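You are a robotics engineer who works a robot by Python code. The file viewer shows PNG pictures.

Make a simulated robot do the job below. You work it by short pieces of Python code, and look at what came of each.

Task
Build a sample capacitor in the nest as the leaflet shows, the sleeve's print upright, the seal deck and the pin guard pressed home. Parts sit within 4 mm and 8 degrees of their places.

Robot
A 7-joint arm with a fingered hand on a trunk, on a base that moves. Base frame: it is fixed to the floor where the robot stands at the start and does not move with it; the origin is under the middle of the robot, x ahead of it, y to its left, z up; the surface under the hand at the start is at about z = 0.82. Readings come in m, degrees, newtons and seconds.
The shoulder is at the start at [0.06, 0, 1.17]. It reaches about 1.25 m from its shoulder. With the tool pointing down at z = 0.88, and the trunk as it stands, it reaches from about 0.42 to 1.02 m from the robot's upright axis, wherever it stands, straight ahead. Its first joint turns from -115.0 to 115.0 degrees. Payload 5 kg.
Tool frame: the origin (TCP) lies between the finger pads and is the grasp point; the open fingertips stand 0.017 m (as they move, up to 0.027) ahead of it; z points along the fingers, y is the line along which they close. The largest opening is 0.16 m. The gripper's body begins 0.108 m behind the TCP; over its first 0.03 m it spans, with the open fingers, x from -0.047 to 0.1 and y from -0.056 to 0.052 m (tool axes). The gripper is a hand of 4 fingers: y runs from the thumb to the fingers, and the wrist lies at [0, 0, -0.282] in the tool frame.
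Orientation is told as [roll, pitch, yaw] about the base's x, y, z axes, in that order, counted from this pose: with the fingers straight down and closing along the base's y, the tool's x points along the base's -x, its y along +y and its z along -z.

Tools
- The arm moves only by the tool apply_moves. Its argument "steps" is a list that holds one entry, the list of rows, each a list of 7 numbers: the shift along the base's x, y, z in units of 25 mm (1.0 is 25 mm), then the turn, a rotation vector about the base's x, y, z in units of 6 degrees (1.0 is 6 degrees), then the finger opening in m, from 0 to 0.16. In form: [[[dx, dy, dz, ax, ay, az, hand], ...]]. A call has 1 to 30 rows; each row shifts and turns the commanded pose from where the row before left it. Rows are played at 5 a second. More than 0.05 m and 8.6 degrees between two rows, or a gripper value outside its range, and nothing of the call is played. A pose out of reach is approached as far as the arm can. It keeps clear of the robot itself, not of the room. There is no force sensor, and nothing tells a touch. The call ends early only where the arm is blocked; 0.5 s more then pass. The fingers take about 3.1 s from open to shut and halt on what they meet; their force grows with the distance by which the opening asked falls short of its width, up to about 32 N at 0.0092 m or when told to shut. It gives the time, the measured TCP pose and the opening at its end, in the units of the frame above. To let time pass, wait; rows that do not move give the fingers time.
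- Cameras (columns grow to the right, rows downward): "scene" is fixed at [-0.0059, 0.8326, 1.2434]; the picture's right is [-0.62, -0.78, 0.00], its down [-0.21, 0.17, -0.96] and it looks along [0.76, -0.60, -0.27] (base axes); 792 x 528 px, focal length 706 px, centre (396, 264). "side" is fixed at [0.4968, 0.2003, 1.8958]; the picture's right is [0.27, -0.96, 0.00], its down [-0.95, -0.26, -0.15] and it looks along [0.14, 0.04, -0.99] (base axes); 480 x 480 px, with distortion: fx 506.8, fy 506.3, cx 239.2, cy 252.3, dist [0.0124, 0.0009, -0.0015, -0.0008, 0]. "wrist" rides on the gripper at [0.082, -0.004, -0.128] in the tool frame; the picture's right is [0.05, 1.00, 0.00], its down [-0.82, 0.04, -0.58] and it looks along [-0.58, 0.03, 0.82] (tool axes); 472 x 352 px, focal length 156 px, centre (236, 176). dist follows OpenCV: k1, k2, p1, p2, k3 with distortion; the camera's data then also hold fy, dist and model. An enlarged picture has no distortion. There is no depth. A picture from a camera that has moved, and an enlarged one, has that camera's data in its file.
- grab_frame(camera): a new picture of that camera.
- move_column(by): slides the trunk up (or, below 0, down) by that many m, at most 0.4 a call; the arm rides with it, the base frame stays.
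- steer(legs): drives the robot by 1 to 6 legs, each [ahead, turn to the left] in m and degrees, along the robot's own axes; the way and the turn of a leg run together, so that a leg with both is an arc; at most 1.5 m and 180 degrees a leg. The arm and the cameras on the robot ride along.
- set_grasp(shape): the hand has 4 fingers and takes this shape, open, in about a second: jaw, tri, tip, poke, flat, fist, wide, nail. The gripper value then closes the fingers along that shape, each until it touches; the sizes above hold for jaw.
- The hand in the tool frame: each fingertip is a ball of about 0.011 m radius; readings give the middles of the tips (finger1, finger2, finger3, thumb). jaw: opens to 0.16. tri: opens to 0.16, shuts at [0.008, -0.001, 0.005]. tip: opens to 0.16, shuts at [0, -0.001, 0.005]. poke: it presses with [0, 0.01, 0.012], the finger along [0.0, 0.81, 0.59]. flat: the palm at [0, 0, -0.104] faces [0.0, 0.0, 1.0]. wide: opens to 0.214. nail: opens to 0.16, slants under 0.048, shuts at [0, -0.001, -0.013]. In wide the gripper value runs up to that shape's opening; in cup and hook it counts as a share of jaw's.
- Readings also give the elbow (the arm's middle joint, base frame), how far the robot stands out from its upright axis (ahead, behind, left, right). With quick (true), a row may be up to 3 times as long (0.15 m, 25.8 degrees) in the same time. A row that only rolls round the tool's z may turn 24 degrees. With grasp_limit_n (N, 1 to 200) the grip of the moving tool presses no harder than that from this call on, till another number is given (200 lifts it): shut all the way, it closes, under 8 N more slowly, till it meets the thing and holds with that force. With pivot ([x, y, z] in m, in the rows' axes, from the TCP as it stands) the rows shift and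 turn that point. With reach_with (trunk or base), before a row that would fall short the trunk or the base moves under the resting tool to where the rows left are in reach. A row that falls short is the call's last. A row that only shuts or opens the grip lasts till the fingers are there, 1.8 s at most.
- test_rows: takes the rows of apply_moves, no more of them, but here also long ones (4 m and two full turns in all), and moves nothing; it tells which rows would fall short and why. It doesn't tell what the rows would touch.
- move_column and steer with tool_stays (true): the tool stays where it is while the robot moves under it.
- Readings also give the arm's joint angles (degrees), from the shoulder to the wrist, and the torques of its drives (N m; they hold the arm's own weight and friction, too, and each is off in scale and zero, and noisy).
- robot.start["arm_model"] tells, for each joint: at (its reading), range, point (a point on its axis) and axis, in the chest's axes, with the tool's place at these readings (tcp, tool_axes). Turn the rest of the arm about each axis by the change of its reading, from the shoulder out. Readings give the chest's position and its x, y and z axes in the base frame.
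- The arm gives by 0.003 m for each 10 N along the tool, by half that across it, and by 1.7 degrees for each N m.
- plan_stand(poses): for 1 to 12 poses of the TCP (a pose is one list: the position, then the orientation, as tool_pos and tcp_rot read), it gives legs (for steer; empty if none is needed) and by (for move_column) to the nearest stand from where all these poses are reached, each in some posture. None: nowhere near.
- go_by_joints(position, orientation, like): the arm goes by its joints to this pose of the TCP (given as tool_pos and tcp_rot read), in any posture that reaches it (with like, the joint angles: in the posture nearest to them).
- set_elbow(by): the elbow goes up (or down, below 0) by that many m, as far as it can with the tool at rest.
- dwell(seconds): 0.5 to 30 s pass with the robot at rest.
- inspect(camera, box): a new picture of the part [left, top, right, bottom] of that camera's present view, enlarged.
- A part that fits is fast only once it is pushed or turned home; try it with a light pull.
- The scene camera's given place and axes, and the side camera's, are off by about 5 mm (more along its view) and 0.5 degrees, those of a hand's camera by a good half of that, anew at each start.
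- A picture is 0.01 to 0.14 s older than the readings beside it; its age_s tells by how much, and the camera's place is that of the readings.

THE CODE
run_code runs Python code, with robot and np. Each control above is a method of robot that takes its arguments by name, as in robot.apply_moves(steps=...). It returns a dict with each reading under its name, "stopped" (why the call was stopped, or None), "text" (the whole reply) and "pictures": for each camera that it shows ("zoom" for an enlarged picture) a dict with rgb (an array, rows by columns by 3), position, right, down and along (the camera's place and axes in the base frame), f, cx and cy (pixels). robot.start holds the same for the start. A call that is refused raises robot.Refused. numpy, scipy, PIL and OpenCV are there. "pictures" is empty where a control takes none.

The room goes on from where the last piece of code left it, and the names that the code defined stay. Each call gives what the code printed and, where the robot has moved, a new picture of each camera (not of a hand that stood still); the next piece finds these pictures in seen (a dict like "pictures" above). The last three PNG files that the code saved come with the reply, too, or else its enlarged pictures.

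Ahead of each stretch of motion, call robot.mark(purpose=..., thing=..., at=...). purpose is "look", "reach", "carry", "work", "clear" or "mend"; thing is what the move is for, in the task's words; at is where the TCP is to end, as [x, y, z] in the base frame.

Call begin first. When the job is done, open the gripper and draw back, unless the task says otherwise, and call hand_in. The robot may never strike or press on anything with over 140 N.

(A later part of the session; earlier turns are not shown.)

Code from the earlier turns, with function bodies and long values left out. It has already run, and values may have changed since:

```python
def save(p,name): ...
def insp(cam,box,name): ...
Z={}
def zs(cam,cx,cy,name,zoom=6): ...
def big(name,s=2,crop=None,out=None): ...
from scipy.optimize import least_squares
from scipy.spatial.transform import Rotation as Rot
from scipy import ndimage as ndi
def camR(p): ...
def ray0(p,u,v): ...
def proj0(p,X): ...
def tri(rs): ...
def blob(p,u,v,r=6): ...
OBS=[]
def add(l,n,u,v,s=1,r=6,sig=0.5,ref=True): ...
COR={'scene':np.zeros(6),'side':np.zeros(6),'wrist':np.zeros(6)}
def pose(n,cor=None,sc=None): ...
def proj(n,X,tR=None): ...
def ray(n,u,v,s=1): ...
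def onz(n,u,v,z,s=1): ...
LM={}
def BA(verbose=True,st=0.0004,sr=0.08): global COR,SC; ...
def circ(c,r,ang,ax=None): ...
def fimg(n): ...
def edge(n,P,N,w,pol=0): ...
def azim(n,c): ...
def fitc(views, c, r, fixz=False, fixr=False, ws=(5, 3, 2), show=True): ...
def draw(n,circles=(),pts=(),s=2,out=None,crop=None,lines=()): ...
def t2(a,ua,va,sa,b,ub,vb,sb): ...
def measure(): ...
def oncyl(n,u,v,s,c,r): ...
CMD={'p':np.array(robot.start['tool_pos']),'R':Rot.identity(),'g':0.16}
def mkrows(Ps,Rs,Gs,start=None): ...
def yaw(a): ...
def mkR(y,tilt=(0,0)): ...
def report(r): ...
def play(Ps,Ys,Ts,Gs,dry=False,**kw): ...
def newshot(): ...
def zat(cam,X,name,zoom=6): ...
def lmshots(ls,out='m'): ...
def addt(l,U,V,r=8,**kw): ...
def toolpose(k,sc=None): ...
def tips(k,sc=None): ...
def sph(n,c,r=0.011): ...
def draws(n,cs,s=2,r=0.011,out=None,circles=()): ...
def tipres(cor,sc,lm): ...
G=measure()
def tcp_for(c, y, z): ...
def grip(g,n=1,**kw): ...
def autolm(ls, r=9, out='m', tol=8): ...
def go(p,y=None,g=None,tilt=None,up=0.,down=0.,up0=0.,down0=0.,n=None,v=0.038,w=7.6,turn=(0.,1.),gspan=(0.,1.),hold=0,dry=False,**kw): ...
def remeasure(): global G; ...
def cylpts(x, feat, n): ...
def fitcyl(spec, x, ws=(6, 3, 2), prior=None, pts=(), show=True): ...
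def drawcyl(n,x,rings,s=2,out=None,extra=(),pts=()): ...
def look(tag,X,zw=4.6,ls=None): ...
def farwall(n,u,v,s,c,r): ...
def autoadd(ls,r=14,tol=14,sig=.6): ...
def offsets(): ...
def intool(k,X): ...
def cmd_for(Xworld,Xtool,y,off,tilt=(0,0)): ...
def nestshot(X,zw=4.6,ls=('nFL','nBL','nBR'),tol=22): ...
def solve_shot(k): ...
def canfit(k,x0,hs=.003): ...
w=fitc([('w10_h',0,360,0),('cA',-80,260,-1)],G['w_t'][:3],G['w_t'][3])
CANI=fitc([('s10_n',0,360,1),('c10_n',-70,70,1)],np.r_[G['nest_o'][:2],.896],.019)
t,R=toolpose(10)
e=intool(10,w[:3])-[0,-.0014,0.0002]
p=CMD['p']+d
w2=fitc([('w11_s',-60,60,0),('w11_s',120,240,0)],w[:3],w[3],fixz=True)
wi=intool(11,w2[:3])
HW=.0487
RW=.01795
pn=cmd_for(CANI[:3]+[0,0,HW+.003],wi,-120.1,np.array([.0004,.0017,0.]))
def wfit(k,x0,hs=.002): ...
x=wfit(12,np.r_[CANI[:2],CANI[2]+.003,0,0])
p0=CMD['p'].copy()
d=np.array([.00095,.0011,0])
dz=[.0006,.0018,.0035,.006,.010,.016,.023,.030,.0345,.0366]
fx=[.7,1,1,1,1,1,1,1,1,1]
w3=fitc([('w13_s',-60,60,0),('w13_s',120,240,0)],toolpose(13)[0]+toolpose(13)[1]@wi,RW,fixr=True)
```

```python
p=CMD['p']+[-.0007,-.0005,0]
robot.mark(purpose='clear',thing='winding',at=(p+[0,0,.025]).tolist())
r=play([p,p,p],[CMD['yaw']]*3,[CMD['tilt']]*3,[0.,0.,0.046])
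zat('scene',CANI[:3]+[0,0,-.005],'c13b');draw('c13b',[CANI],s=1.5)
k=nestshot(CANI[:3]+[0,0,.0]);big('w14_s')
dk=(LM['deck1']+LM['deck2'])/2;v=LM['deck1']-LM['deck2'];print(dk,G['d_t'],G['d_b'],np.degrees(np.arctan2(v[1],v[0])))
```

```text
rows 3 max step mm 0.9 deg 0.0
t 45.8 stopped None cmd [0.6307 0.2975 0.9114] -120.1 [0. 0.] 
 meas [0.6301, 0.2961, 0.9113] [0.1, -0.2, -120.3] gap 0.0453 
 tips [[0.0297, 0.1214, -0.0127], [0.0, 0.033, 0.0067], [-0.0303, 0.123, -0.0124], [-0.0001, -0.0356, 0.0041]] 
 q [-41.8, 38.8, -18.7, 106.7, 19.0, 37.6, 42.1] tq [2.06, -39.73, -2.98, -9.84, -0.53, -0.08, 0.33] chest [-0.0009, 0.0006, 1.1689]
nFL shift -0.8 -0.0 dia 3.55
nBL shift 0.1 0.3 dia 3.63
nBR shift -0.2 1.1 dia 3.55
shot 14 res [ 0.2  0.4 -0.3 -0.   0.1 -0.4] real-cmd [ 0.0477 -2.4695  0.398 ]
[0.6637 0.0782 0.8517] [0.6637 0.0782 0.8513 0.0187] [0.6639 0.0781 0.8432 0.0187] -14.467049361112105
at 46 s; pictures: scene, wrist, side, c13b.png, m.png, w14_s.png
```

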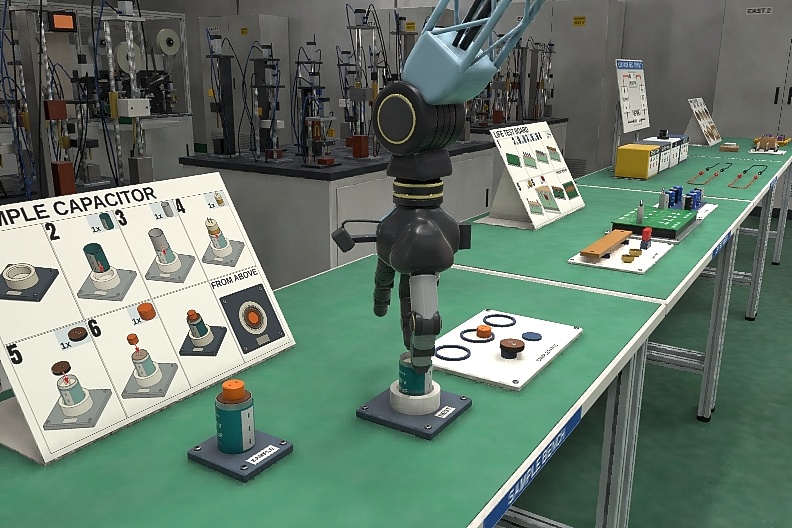

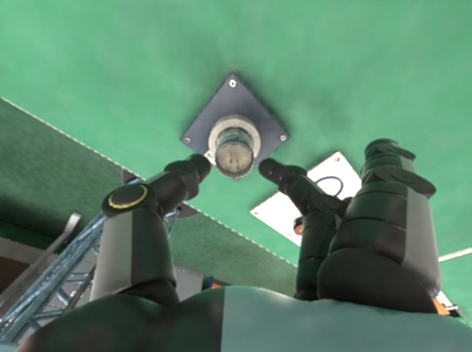

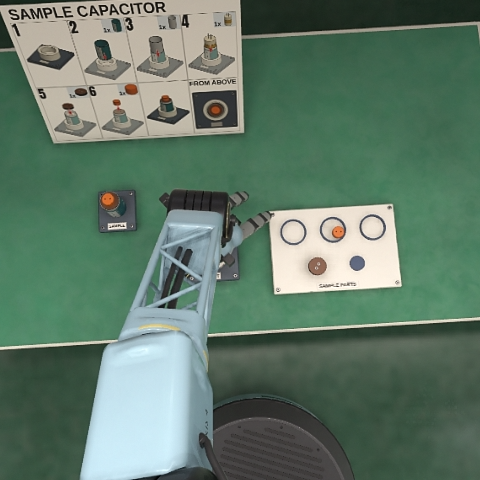

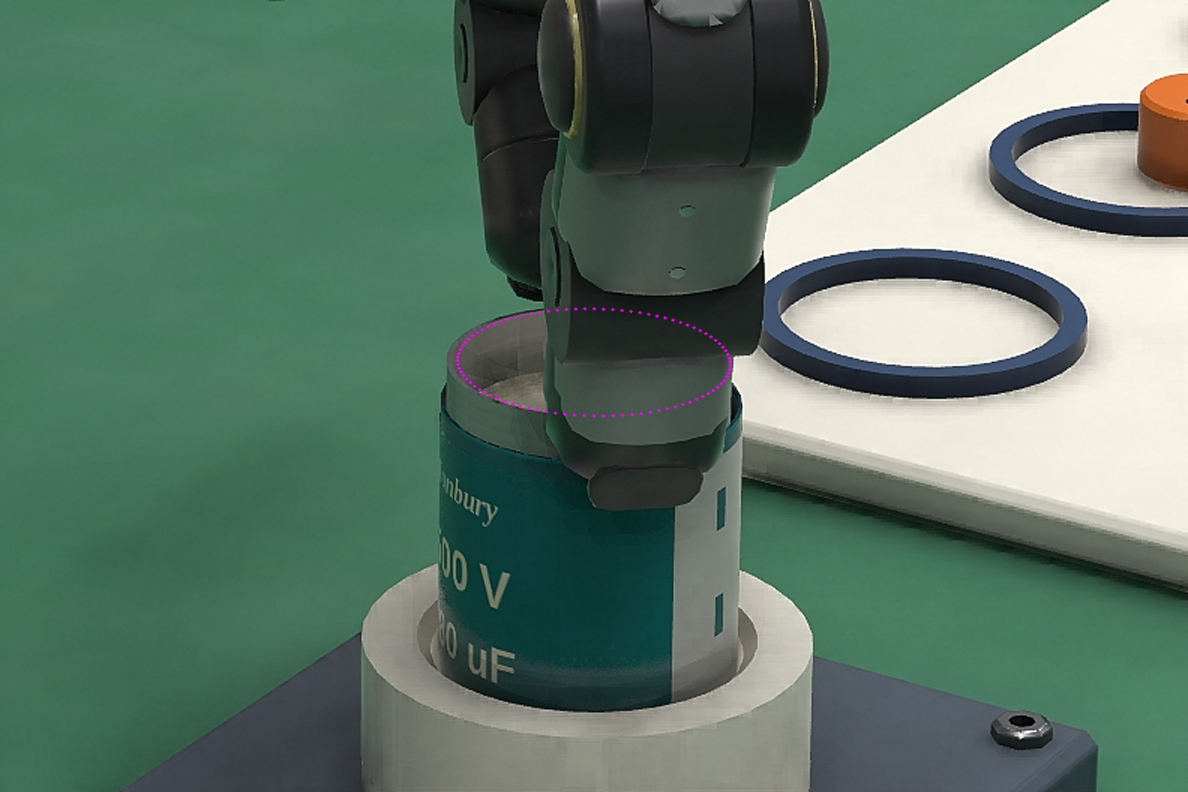

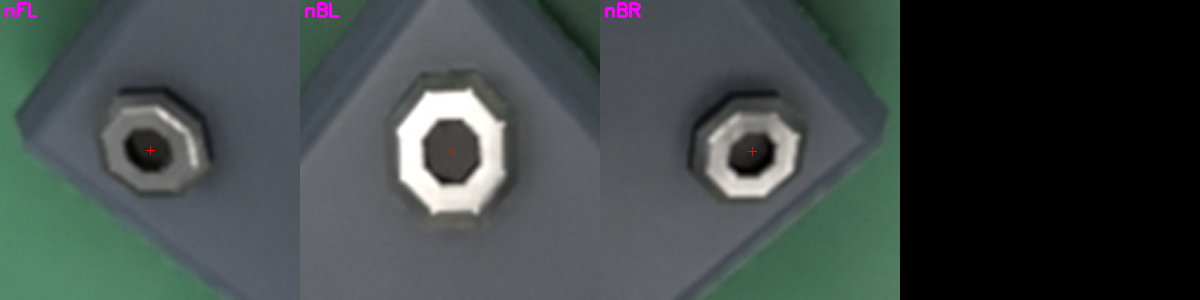

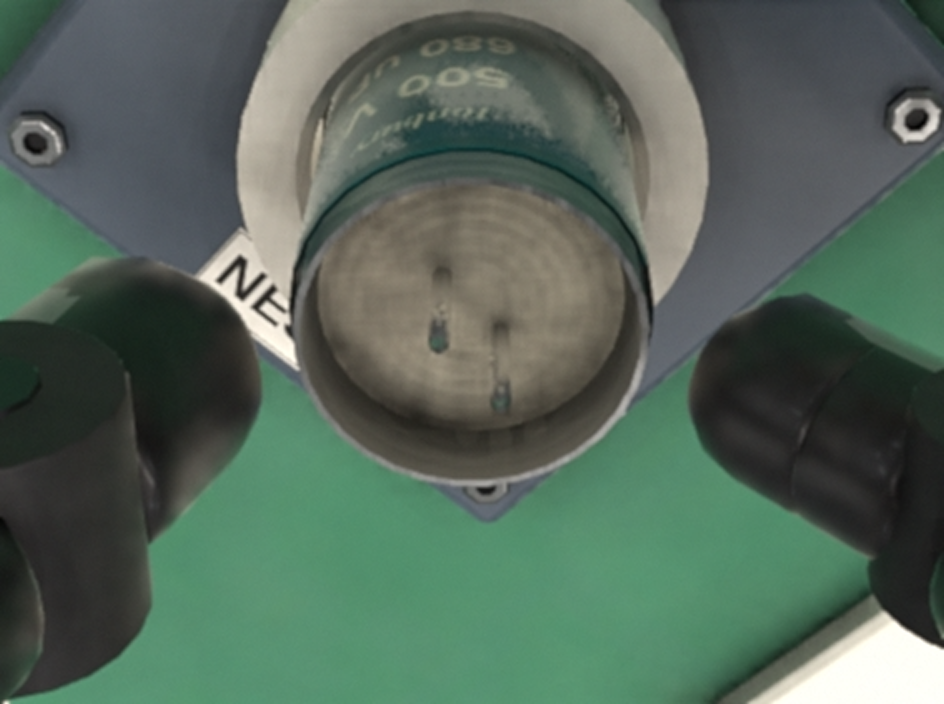

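```python
def lev(y,th=2.2): return th*np.array([np.cos(np.radians(y)),np.sin(np.radians(y))])
PIN=np.array([0,-.0012,.0051])
yd=-14.4
p=cmd_for(G['d_t'][:3]+[0,0,-.0013+.0005],PIN,yd,np.array([.001,.0018,-.0003]),lev(yd));print(p)
robot.mark(purpose='reach',thing='seal deck',at=p.tolist())
r=go(p,y=yd,tilt=lev(yd),g=0.052,up0=0.02,up=0.02,down=0.04,down0=0.025,turn=(0.13,0.85),n=23,gspan=(.3,.6))
k=newshot();lmshots(['deck1','deck2','tFL','tFR','g1','g2','tBR','nFR'])
zat('wrist',G['d_t'][:3],'w15_h',4.6);draws('w15_h',tips(15),circles=[G['d_t']])
zat('scene',[.63,.2973,.885],'c15_n');zat('side',[.63,.2973,.89],'s15_n');big('s15_n',4,crop=(120,120,360,360))
```

```text
[0.665  0.081  0.8554]
rows 23 max step mm 16.7 deg 7.5
t 50.7 stopped None cmd [0.665  0.081  0.8554] -14.4 [ 2.1309 -0.5471] 
 meas [0.6641, 0.0787, 0.8544] [2.1, 0.2, -14.4] gap 0.0503 
 tips [[0.0306, 0.1239, -0.015], [0.0003, 0.0354, 0.006], [-0.0305, 0.124, -0.0142], [0.0002, -0.0374, 0.0043]] 
 q [0.1, 40.4, 8.3, 112.3, -7.2, 27.4, -63.0] tq [1.48, -40.07, 2.05, -8.2, -0.46, -0.12, 0.36] chest [-0.0009, 0.0004, 1.169]
at 51 s; pictures: scene, wrist, side, m.png, w15_h.png, s15_n.png
```

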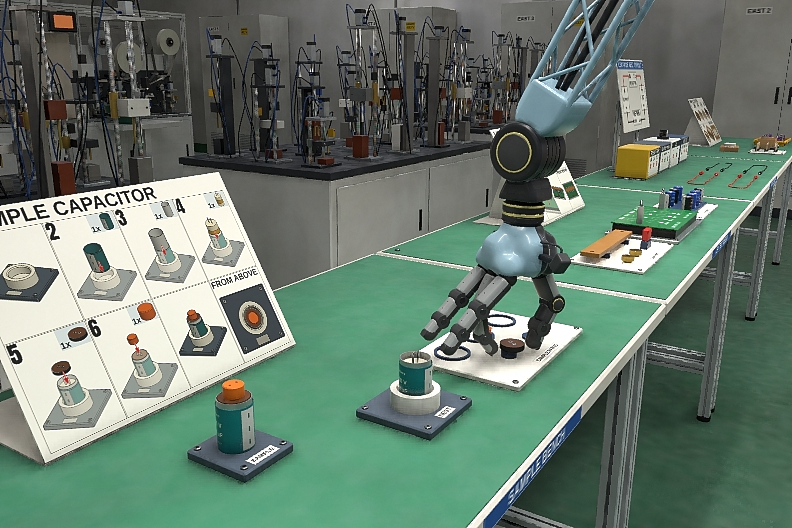

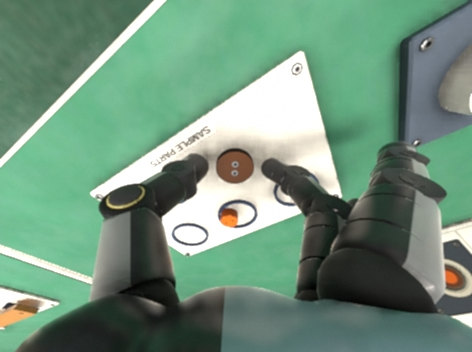

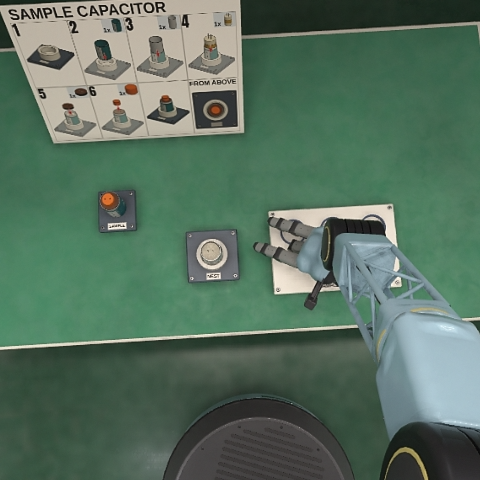

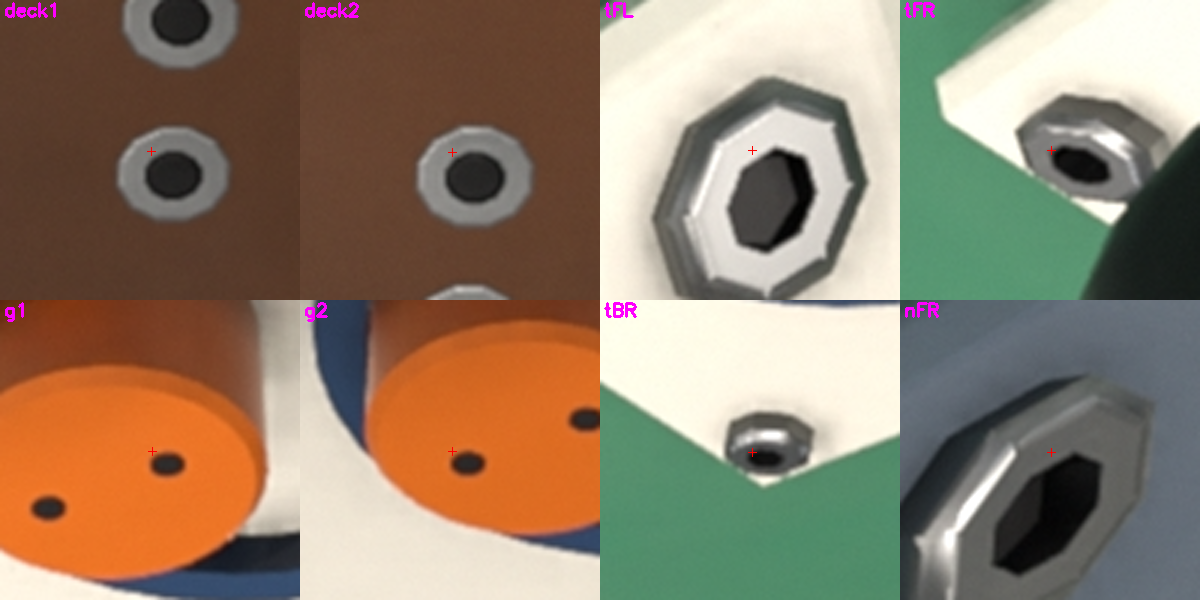

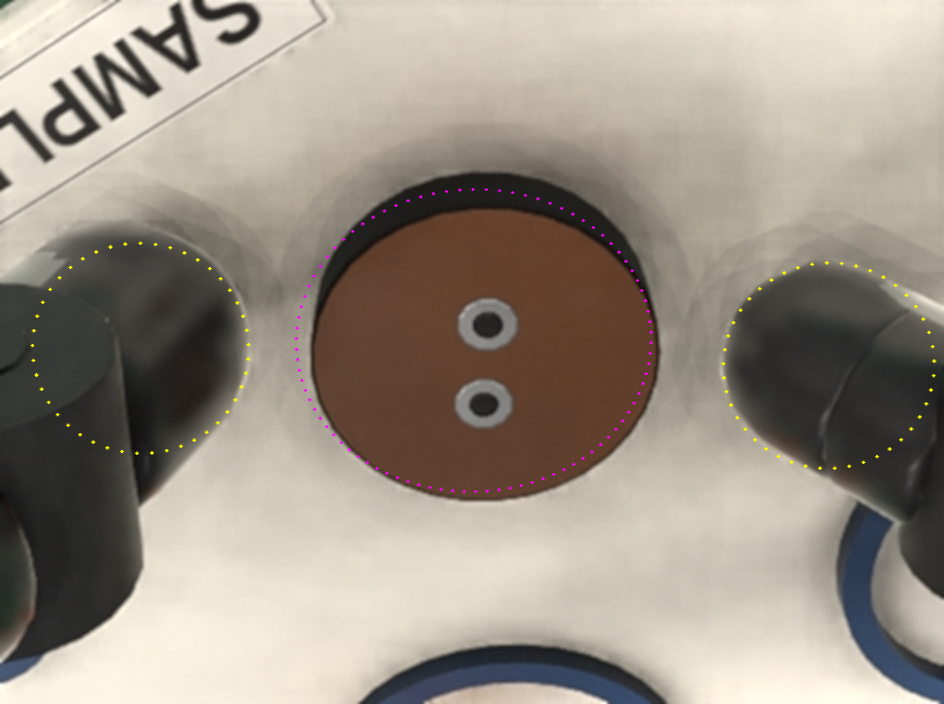

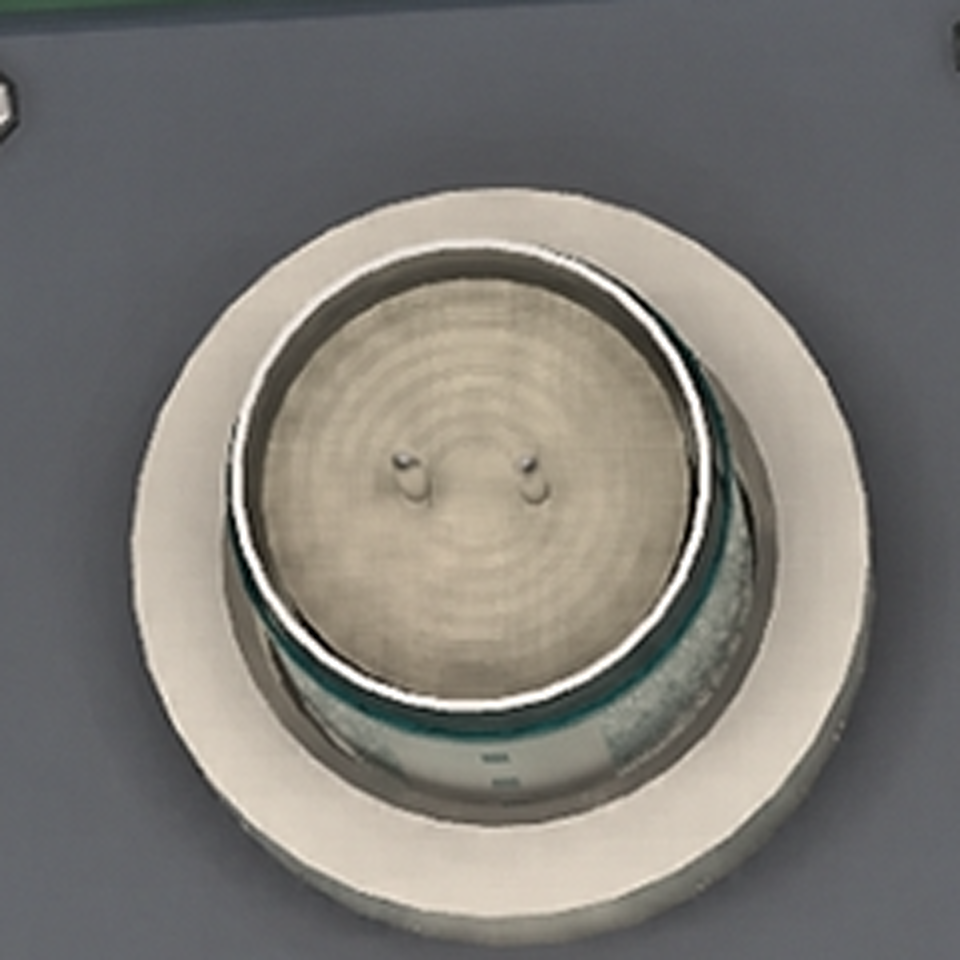

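```python
addt('deck1',174,175,15);addt('deck2',474,177,15);addt('tFL',772,200,ref=False,sig=1);addt('tFR',1081,165,ref=False,sig=.8);addt('g1',167,464,9);addt('g2',468,463,9);addt('tBR',766,458,ref=False,sig=.8);addt('nFR',1048,514,ref=False,sig=1)
BA(verbose=False,st=0.0012);remeasure();offsets();print(COR)
for k_ in (14,): solve_shot(k_)
CANI=fitc([('s15_n',0,360,1),('c15_n',-70,70,1),('w14_s',120,240,1)],np.r_[G['nest_o'][:2],.8962],.019)
WT=fitc([('s15_n',100,260,-1),('w14_s',120,240,-1),('c15_n',150,210,-1)],CANI[:3]-[0,0,.0103],RW,fixr=True)
print('can',(CANI[:3]-G['nest_o'][:3])*1e3,'winding-can',(WT[:3]-CANI[:3])*1e3)
print('deck in tool',intool(15,G['d_t'][:3])*1e3)
u,v=proj('c15_n',CANI[:3])[0];big('c15_n',4,crop=(int(u)-120,int(v)-90,int(u)+120,int(v)+70),out='c15_nb');print(int(u)-120,int(v)-90)
zat('scene',G['d_t'][:3],'c15_d');draws('c15_d',tips(15),1.5,circles=[G['d_t']])
```

```text
0 real-cmd mm [-0.73   -1.3622  0.3693] real-read [-0.73   -1.3622  0.3693] rot err [-0.0022 -0.0125  0.0014]
1 real-cmd mm [-1.7218 -2.3056  0.4458] real-read [-0.6218 -1.4056  1.1458] rot err [ 0.1314  0.0209 -0.2374]
2 real-cmd mm [-1.2241 -0.972  -0.0333] real-read [-0.6855  0.3106  2.1667] rot err [ 0.1047 -0.0192 -0.2326]
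3 real-cmd mm [-1.1079 -2.9105  0.1248] real-read [ 1.3658 -1.7628  2.1248] rot err [0.0667 0.0126 0.1298]
4 real-cmd mm [-0.8189 -2.6398  2.9047] real-read [ 1.6047 -1.9421  1.2047] rot err [ 0.1742 -0.0725  0.1984]
5 real-cmd mm [-1.2307 -1.3217  0.6048] real-read [-0.9362 -1.7019  2.6139] rot err [0.0722 0.1194 0.1978]
6 real-cmd mm [-1.1053 -1.3378 -0.1237] real-read [ 0.069 -0.474  1.183] rot err [0.0849 0.0587 0.2059]
7 real-cmd mm [-0.1593 -1.3068  0.2787] real-read [ 1.7377 -1.6814  0.8911] rot err [-0.0324  0.0482  0.1808]
8 real-cmd mm [-0.4441 -1.8396 -0.0708] real-read [ 0.2529 -0.9141  0.2416] rot err [ 0.066  -0.0152  0.2086]
9 real-cmd mm [-0.7257 -2.7608  0.2037] real-read [-0.2786 -2.4354  0.7161] rot err [0.0433 0.0646 0.2156]
10 real-cmd mm [ 0.3279 -2.0344  1.2693] real-read [-0.1497 -0.8387  1.8639] rot err [-0.2018 -0.0177 -0.047 ]
11 real-cmd mm [ 0.6763 -2.4148  0.8146] real-read [1.2438 0.5303 0.574 ] rot err [-0.1777 -0.0626 -0.0622]
12 real-cmd mm [-1.1615 -3.1556  0.3744] real-read [ 0.2817 -1.3156  1.2386] rot err [-0.1308  0.0151  0.047 ]
13 real-cmd mm [ 0.281  -2.1704  0.5096] real-read [ 1.5743 -1.5303  1.7738] rot err [-0.1072  0.0493 -0.1483]
14 real-cmd mm [ 0.0249 -2.575   0.4062] real-read [ 0.6181 -1.135   0.4704] rot err [-0.1054 -0.0565 -0.1983]
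15 real-cmd mm [-0.9788 -1.625   0.6696] real-read [-0.1159  0.6392  1.6527] rot err [-0.0459  0.3339 -0.1001]
{'scene': array([-0.0007, -0.0031,  0.0064,  0.003 ,  0.0022, -0.0068]), 'side': array([ 0.0006,  0.0012,  0.0005,  0.0002, -0.0011, -0.0005]), 'wrist': array([ 0.0014, -0.0015,  0.0032, -0.0015, -0.0042,  0.0045])}
shot 14 res [ 0.1  0.3 -0.1 -0.   0.  -0.3] real-cmd [ 0.0253 -2.5767  0.3989]
c [0.6293 0.2965 0.8963] dia 38.07 med res 0.09 191
c [0.6293 0.2965 0.8874] dia 35.90 med res 0.11 108
can [ 0.211   0.2072 41.9562] winding-can [-0.0032  0.0678 -8.9075]
deck in tool [-0.1072 -1.253   4.5906]
284 126
at 51 s; pictures: c15_nb.png, c15_d.png
```

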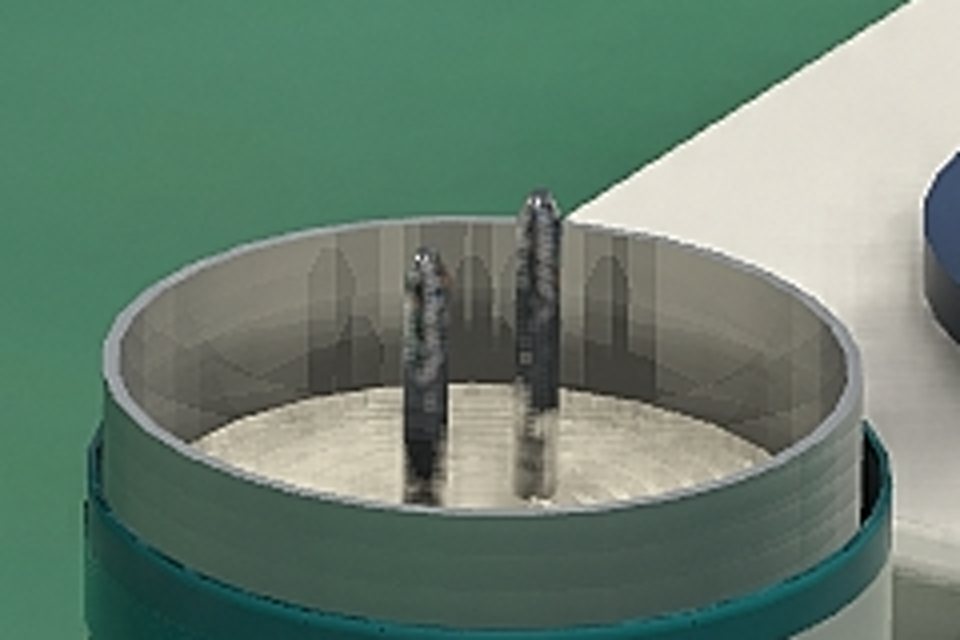

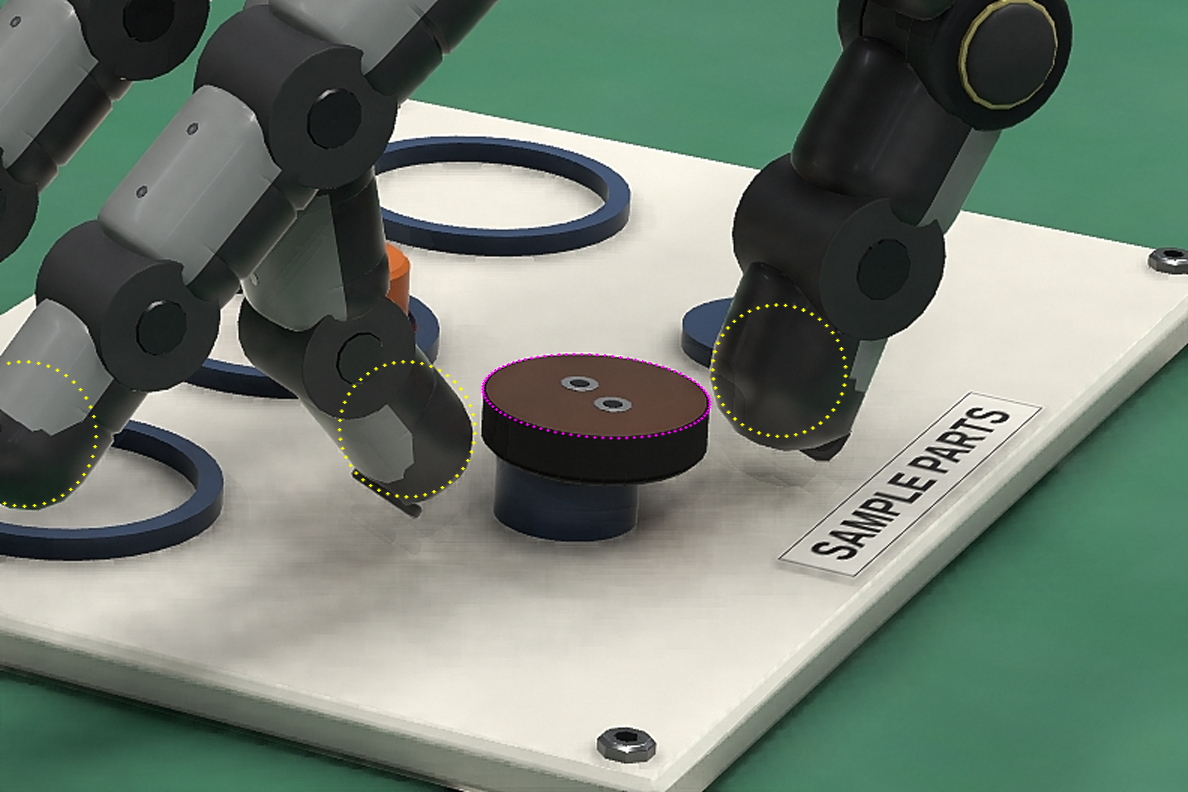

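```python
def getpins():
    P1=tri([ray('c15_n',284+424/4,126+252/4),ray('s15_n',120+403/4,120+461/4),ray('w14_s',438,349,2)])
    P2=tri([ray('c15_n',284+540/4,126+193/4),ray('s15_n',120+526/4,120+464/4),ray('w14_s',501,411,2)])
    return P1,P2
P1,P2=getpins();print(P1,P2);v=P2[0]-P1[0];print(np.linalg.norm(v),np.degrees(np.arctan2(v[1],v[0])),((P1[0]+P2[0])/2-CANI[:3])*1e3)
b1=onz('s15_n',120+414/4,120+487/4,WT[2]);b2=onz('s15_n',120+535/4,120+489/4,WT[2]);v=b2-b1;print(np.linalg.norm(v),np.degrees(np.arctan2(v[1],v[0])))
p=CMD['p']+[0,0,-.0009]
robot.mark(purpose='reach',thing='seal deck',at=p.tolist())
r=play([p,p],[CMD['yaw']]*2,[CMD['tilt']]*2,[0.045,0.0],grasp_limit_n=5)
k=nestshot(G['d_t'][:3],ls=('tFL','g1','g2','tFR'),tol=25)
zat('scene',G['d_t'][:3],'c16_s');draws('c16_s',tips(16),1.5,circles=[G['d_t'],G['d_b']]);draws('w16_s',tips(16),circles=[G['d_t']])
```

```text
(array([0.628 , 0.3015, 0.9042]), [np.float64(0.0002018462086650443), np.float64(0.00022190766456940697), np.float64(8.670265266482688e-05)]) (array([0.6304, 0.2916, 0.9043]), [np.float64(0.00021521605163988118), np.float64(0.00015294525671981482), np.float64(0.00014753089530271458)])
0.010198460196020845 -76.38038391515671 [-0.1071  0.0636  7.877 ]
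0.01015748812584634 -75.44978433819652
rows 2 max step mm 0.9 deg 0.0
t 52.3 stopped None cmd [0.665  0.081  0.8545] -14.4 [ 2.1309 -0.5471] 
 meas [0.6627, 0.0792, 0.853] [2.1, 0.2, -14.4] gap 0.0341 
 tips [[0.0291, 0.1161, -0.0078], [0.0003, 0.0257, 0.0062], [-0.0304, 0.1159, -0.0071], [0.0, -0.0315, 0.0043]] 
 q [0.1, 40.5, 8.3, 112.2, -7.2, 27.2, -62.9] tq [1.8, -39.24, 2.13, -8.23, -0.45, 0.0, 0.36] chest [-0.0009, 0.0004, 1.169]
tFL shift -4.5 -4.1 dia 3.64
g1 shift -1.7 -7.0 dia 2.54
g2 shift -1.5 -7.0 dia 2.52
tFR shift 2.1 -7.4 dia 3.43
shot 16 res [-0.1 -0.1  0.1  0.1  0.1  0.   0.   0.1] real-cmd [-0.8899 -1.3488  0.3938]
at 52 s; pictures: scene, wrist, side, m.png, c16_s.png, w16_s.png
```

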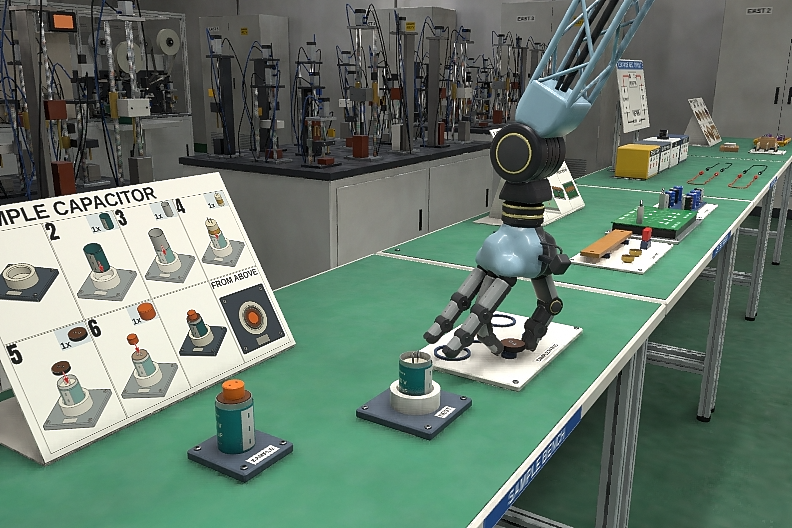

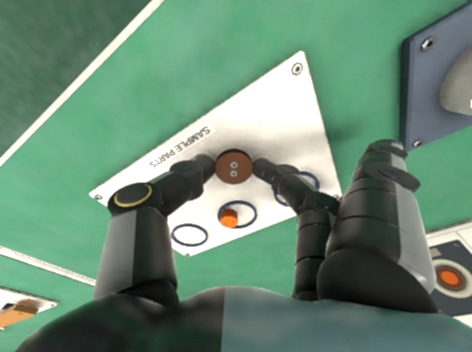

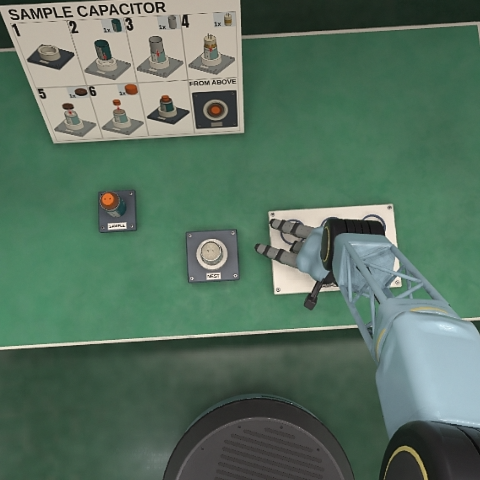

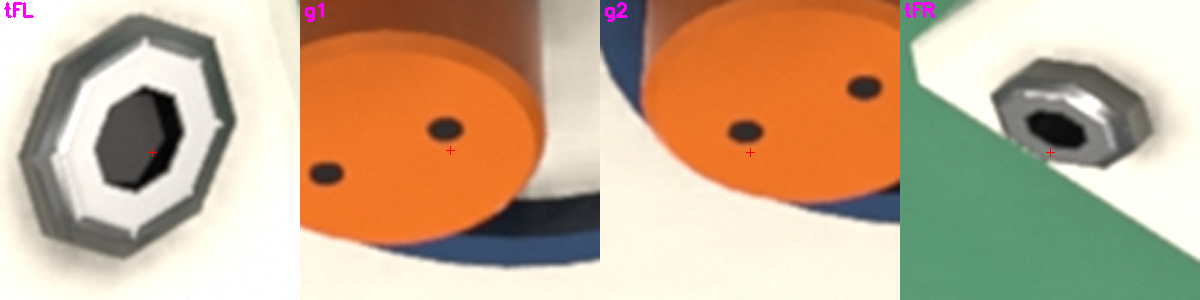

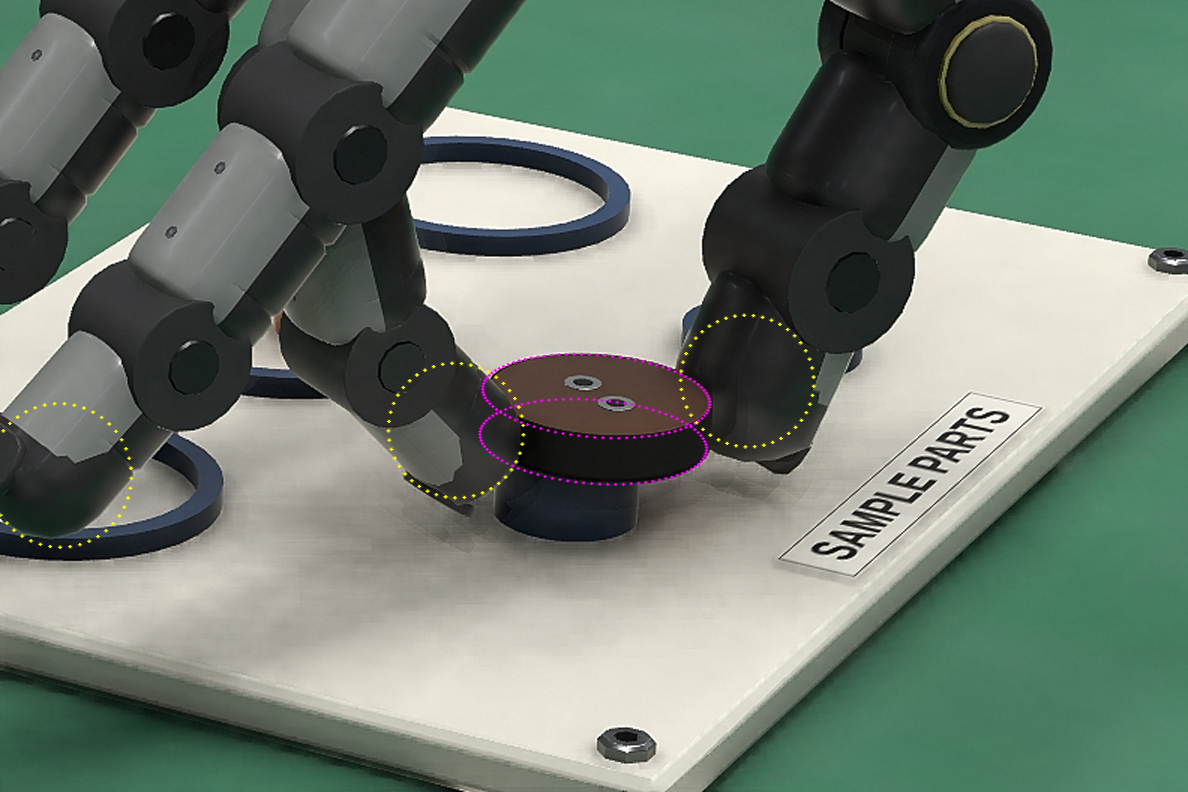

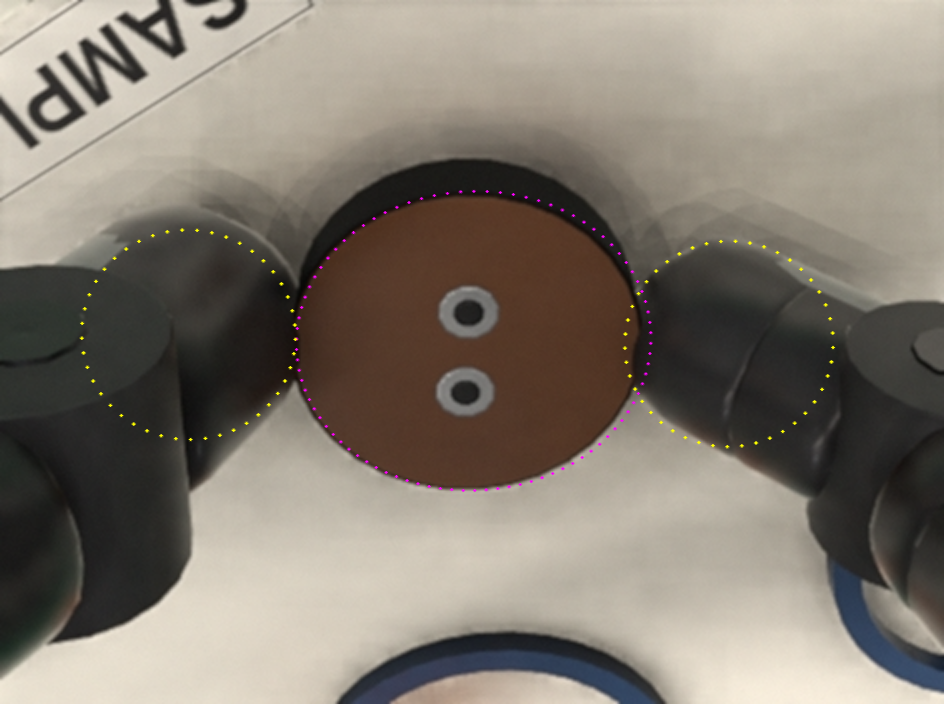

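```python
def holes_of(x,dz=0.0003,half=.005):
    R=Rot.from_rotvec([x[3],x[4],0]);a=x[5]
    return x[:3]+R.apply([[half*np.cos(a),half*np.sin(a),dz],[-half*np.cos(a),-half*np.sin(a),dz]])
def findholes(n,x,dz=.0003,rh=.00155,tol=14):
    out=[]
    for H in holes_of(x,dz):
        u,v=proj(n,H)[0];g=np.asarray(Z[n]['rgb']).astype(float).max(2)
        s=np.linalg.norm(proj(n,circ(H,rh,np.arange(0,360,30.)))-[u,v],axis=1).mean()
        a=ndi.gaussian_filter(g,s*.5)-ndi.gaussian_filter(g,s*1.3)
        yy,xx=np.mgrid[:g.shape[0],:g.shape[1]];i=np.argmin(np.where(np.hypot(xx-u,yy-v)<tol,a,1e9))
        X0=onz(n,xx.flat[i]+.5,yy.flat[i]+.5,H[2])
        c=fitc([(n,0,360,1)],X0,rh,fixz=True,ws=(2,1.5,1.5),show=False);out.append(proj(n,c[:3])[0])
    return np.array(out)
def discfit(spec,hn,x0,dz=.0003,rh=.00155,ws=(5,3,2),tol=14,tsig=None):
    x0=np.array(x0,float);hs={n:findholes(n,x0,dz,rh,tol) for n in hn}
    def pr(y):
        r=[(proj(n,holes_of(y,dz))-hs[n]).ravel()*2 for n in hn]
        if tsig: r.append((y[3:5]-x0[3:5])/np.radians(tsig))
        return np.concatenate(r)
    s=least_squares(lambda y:np.r_[pr(y),(y[3:5]-x0[3:5])*300,(y[2]-x0[2])*300],x0,x_scale=1e-3);x=s.x
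    x=fitcyl(spec,x,ws=ws,prior=pr);print('  yaw',np.degrees(x[5]),'hole res',np.round(pr(x)/2,2));return x
# radii from the still deck
a=fitc([('w15_h',-60,60,-1)],G['d_t'][:3],.018,fixz=True);b=fitc([('w15_h',0,360,-1),('c15_d',-70,70,-1)],G['d_t'][:3],.0182)
c=fitc([('w15_h',90,270,1),('c15_d',110,250,1)],G['d_t'][:3],.0186);d=fitc([('w15_h',-60,60,1),('c15_d',30,80,1)],G['d_b'][:3],.0186)
RDB,RD=b[3],c[3]
def deckspec(w,c,cr=(-50,60)): return [(w,'c',0,RDB,-70,70,-1),(w,'c',0,RDB,110,250,-1),(c,'c',0,RDB,cr[0],cr[1],-1)]
x15=discfit(deckspec('w15_h','c15_d'),['w15_h','c15_d'],np.r_[b[:3],0,0,np.radians(-14.4)])
x16=discfit(deckspec('w16_s','c16_s'),['w16_s','c16_s'],x15)
di=intool(16,x16[:3]);print('deck in tool',di*1e3,(LM['deck1']+LM['deck2'])/2-x15[:3])
```

```text
c [0.6638 0.0783 0.8514] dia 36.35 med res 0.09 42
c [0.6636 0.0783 0.8515] dia 35.89 med res 0.18 128
c [0.6637 0.0783 0.8515] dia 37.09 med res 0.08 109
c [0.6642 0.0782 0.8431] dia 37.24 med res 0.14 59
bottom [0.6635 0.0783 0.8515] tilt deg [-0.1754  0.1936]
  res [(47, -0.09, 0.18), (4, -0.09, 0.05), (37, 0.01, 0.06)]
  yaw -14.465775477193837 hole res [-0.   -0.99 -0.   -1.05  0.56  0.08  0.61  0.01]
bottom [0.6634 0.0776 0.8515] tilt deg [-0.1494  0.2359]
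  res [(47, -0.1, 0.22), (4, -0.14, 0.23), (37, -0.0, 0.07)]
  yaw -14.29458636264641 hole res [ 0.02 -1.01  0.02 -1.11  0.77  0.07  0.88  0.01]
deck in tool [ 0.1541 -2.2806  3.2577] [ 0.0003 -0.      0.0003]
at 52 s; pictures: none, as the robot has not moved
```

```python
PM=(P1[0]+P2[0])/2;PA=-75.7;HD=.0084
yd2=-14.4+(PA+14.3)
pn=cmd_for(np.r_[CANI[:2],PM[2]+.003+HD],di,yd2,np.array([.0005,.0021,-.0003]),lev(yd2));print(pn,yd2)
robot.mark(purpose='carry',thing='seal deck',at=(pn-[0,0,.011]).tolist())
r=go(pn,y=yd2,tilt=lev(yd2),up0=0.02,up=0.075,down=0.03,down0=0.005,v=0.026,turn=(0.12,0.85))
X=np.r_[CANI[:2],PM[2]+.003+HD]
k=nestshot(X,ls=('nFL','nBL'),zw=5.5);lmshots(['nFL','nBL','nBR','nFR','sFR','sFL','sg1','tFL'])
zat('scene',X-[0,0,.012],'c17_s');draw('c17_s',s=1.5);big('w17_s')
```

```text
[0.6319 0.299  0.9187] -75.80000000000001
rows 15 max step mm 25.7 deg 6.6
t 55.7 stopped None cmd [0.6319 0.299  0.9187] -75.8 [ 0.5397 -2.1328] 
 meas [0.6313, 0.2975, 0.9176] [2.2, 0.2, -75.7] gap 0.033 
 tips [[0.0293, 0.1006, 0.0023], [0.0003, 0.0257, 0.0062], [-0.0303, 0.1059, 0.0015], [-0.0007, -0.0302, 0.0035]] 
 q [-34.2, 36.5, -8.4, 108.1, 8.4, 33.8, 6.4] tq [2.58, -40.27, -0.71, -9.68, -0.51, -0.25, 0.29] chest [-0.0008, 0.0007, 1.1694]
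nFL shift -5.1 -1.1 dia 3.62
nBL shift -5.5 -1.3 dia 3.63
shot 17 res [-0.  -0.1  0.   0.2] real-cmd [ 0.8556 -1.9129  0.0409]
out sFR
out sFL
out sg1
at 56 s; pictures: scene, wrist, side, m.png, c17_s.png, w17_s.png
```

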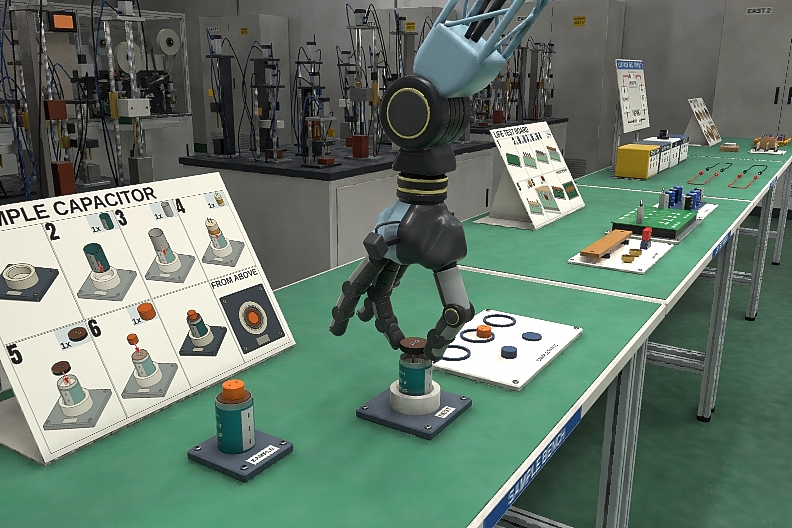

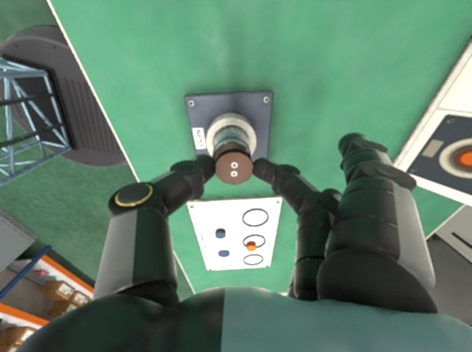

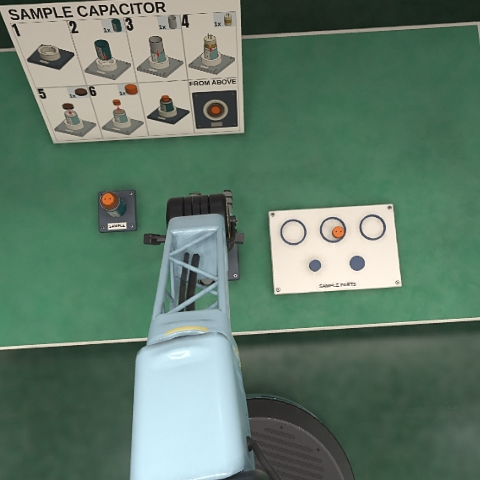

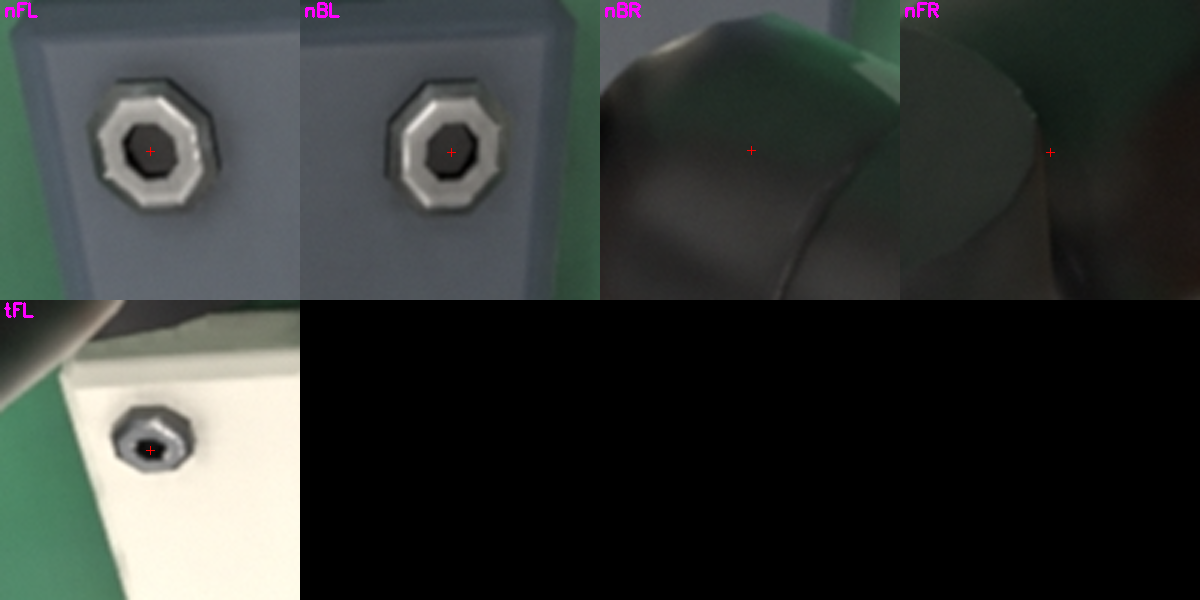

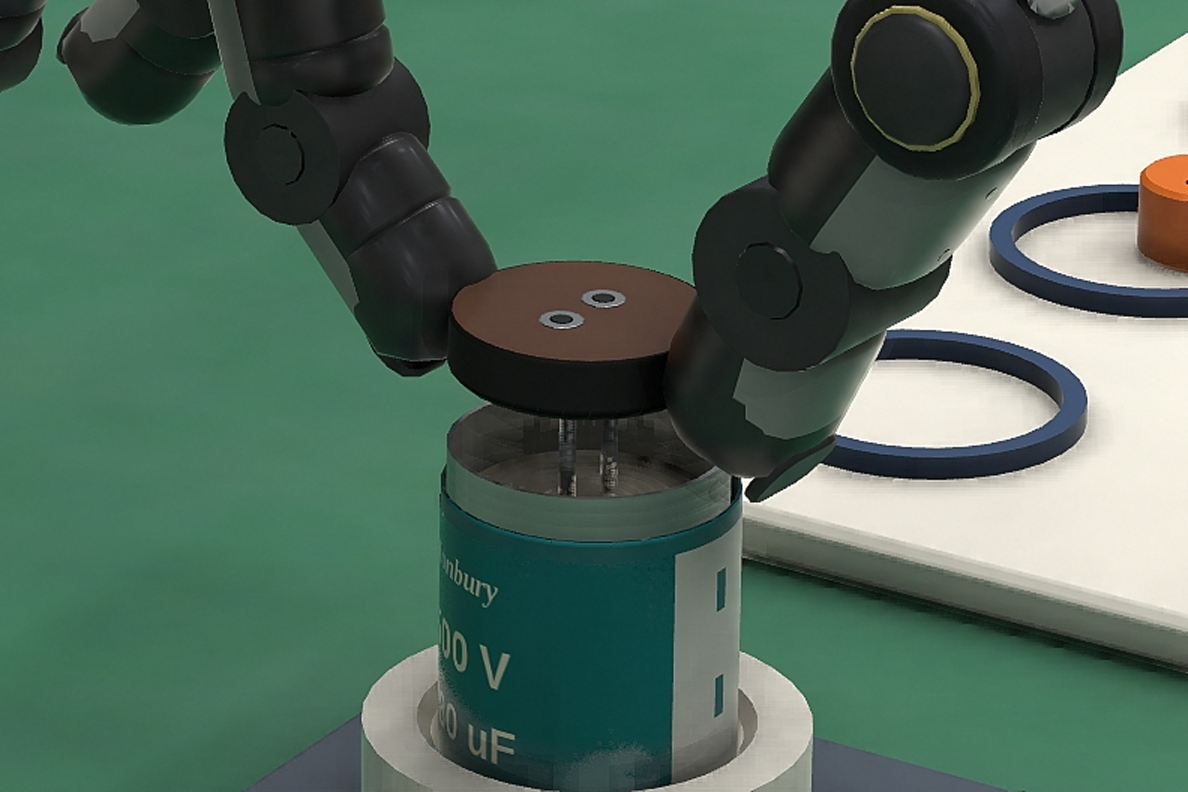

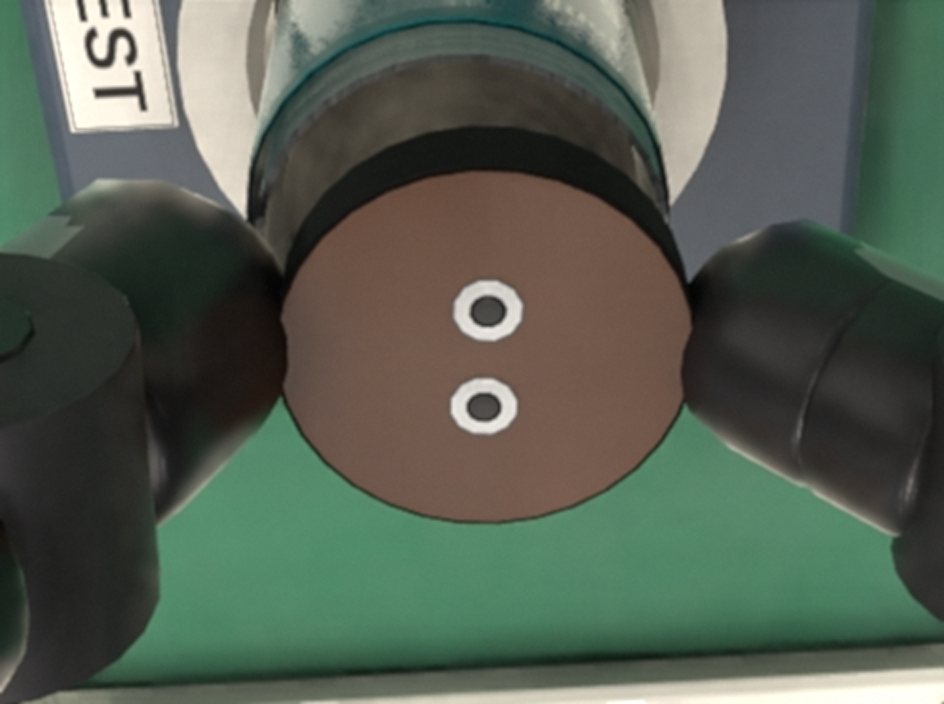

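```python
addt('tFL',151,449,ref=False,sig=.7);solve_shot(17)
def deckspec(w,c,cr=(-60,25)): return [(w,'c',0,RDB,-60,60,-1),(w,'c',0,RD,125,235,1),(c,'c',0,RDB,cr[0],cr[1],-1),(c,'c',0,RD,140,215,1),(w,'c',-HD,RD,-45,45,1)]
t,R=toolpose(17)
x17=discfit(deckspec('w17_s','c17_s'),['w17_s','c17_s'],np.r_[t+R@di,0,0,np.radians(PA)],tol=10)
print('deck-can',(x17[:3]-CANI[:3])*1e3,'holes-pins',(holes_of(x17)[::-1]-[P1[0],P2[0]])*1e3,'in tool',intool(17,x17[:3])*1e3)
cc=fitc([('w17_s',-60,60,0),('c17_s',-70,30,1)],CANI[:3],CANI[3],fixr=True,fixz=True,ws=(2,2));print((cc-CANI)*1e3)
drawcyl('c17_s',x17,[(0,RD),(-HD,RD)],1.5,extra=[CANI],pts=[P1[0],P2[0],P1[0]-[0,0,.008],P2[0]-[0,0,.008]]);drawcyl('w17_s',x17,[(0,RD),(-HD,RD)],2,extra=[CANI])
```

```text
shot 17 res [-0.  -2.3  0.2  2.4 -0.1  0. ] real-cmd [ 1.8495 -2.2066  0.2822]
bottom [0.6322 0.2956 0.9148] tilt deg [-0.4485 -0.6789]
  res [(40, -1.48, 0.06), (37, -0.21, 0.15), (29, 0.24, 0.08), (25, 0.34, 0.26), (30, 0.33, 0.12)]
  yaw -75.88730727555088 hole res [ 0.12  0.21  0.    0.17  0.08 -0.41 -0.12 -0.05]
deck-can [ 2.927  -0.8508 18.4569] holes-pins [[ 3.0123 -1.0187 10.8849]
 [ 3.0487 -0.8054 10.875 ]] in tool [-0.7384 -1.9371  4.0674]
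c [0.6293 0.297  0.8963] dia 38.07 med res 1.10 76
[ 0.0373  0.5447 -0.      0.    ]
at 56 s; pictures: c17_s.png, w17_s.png
```

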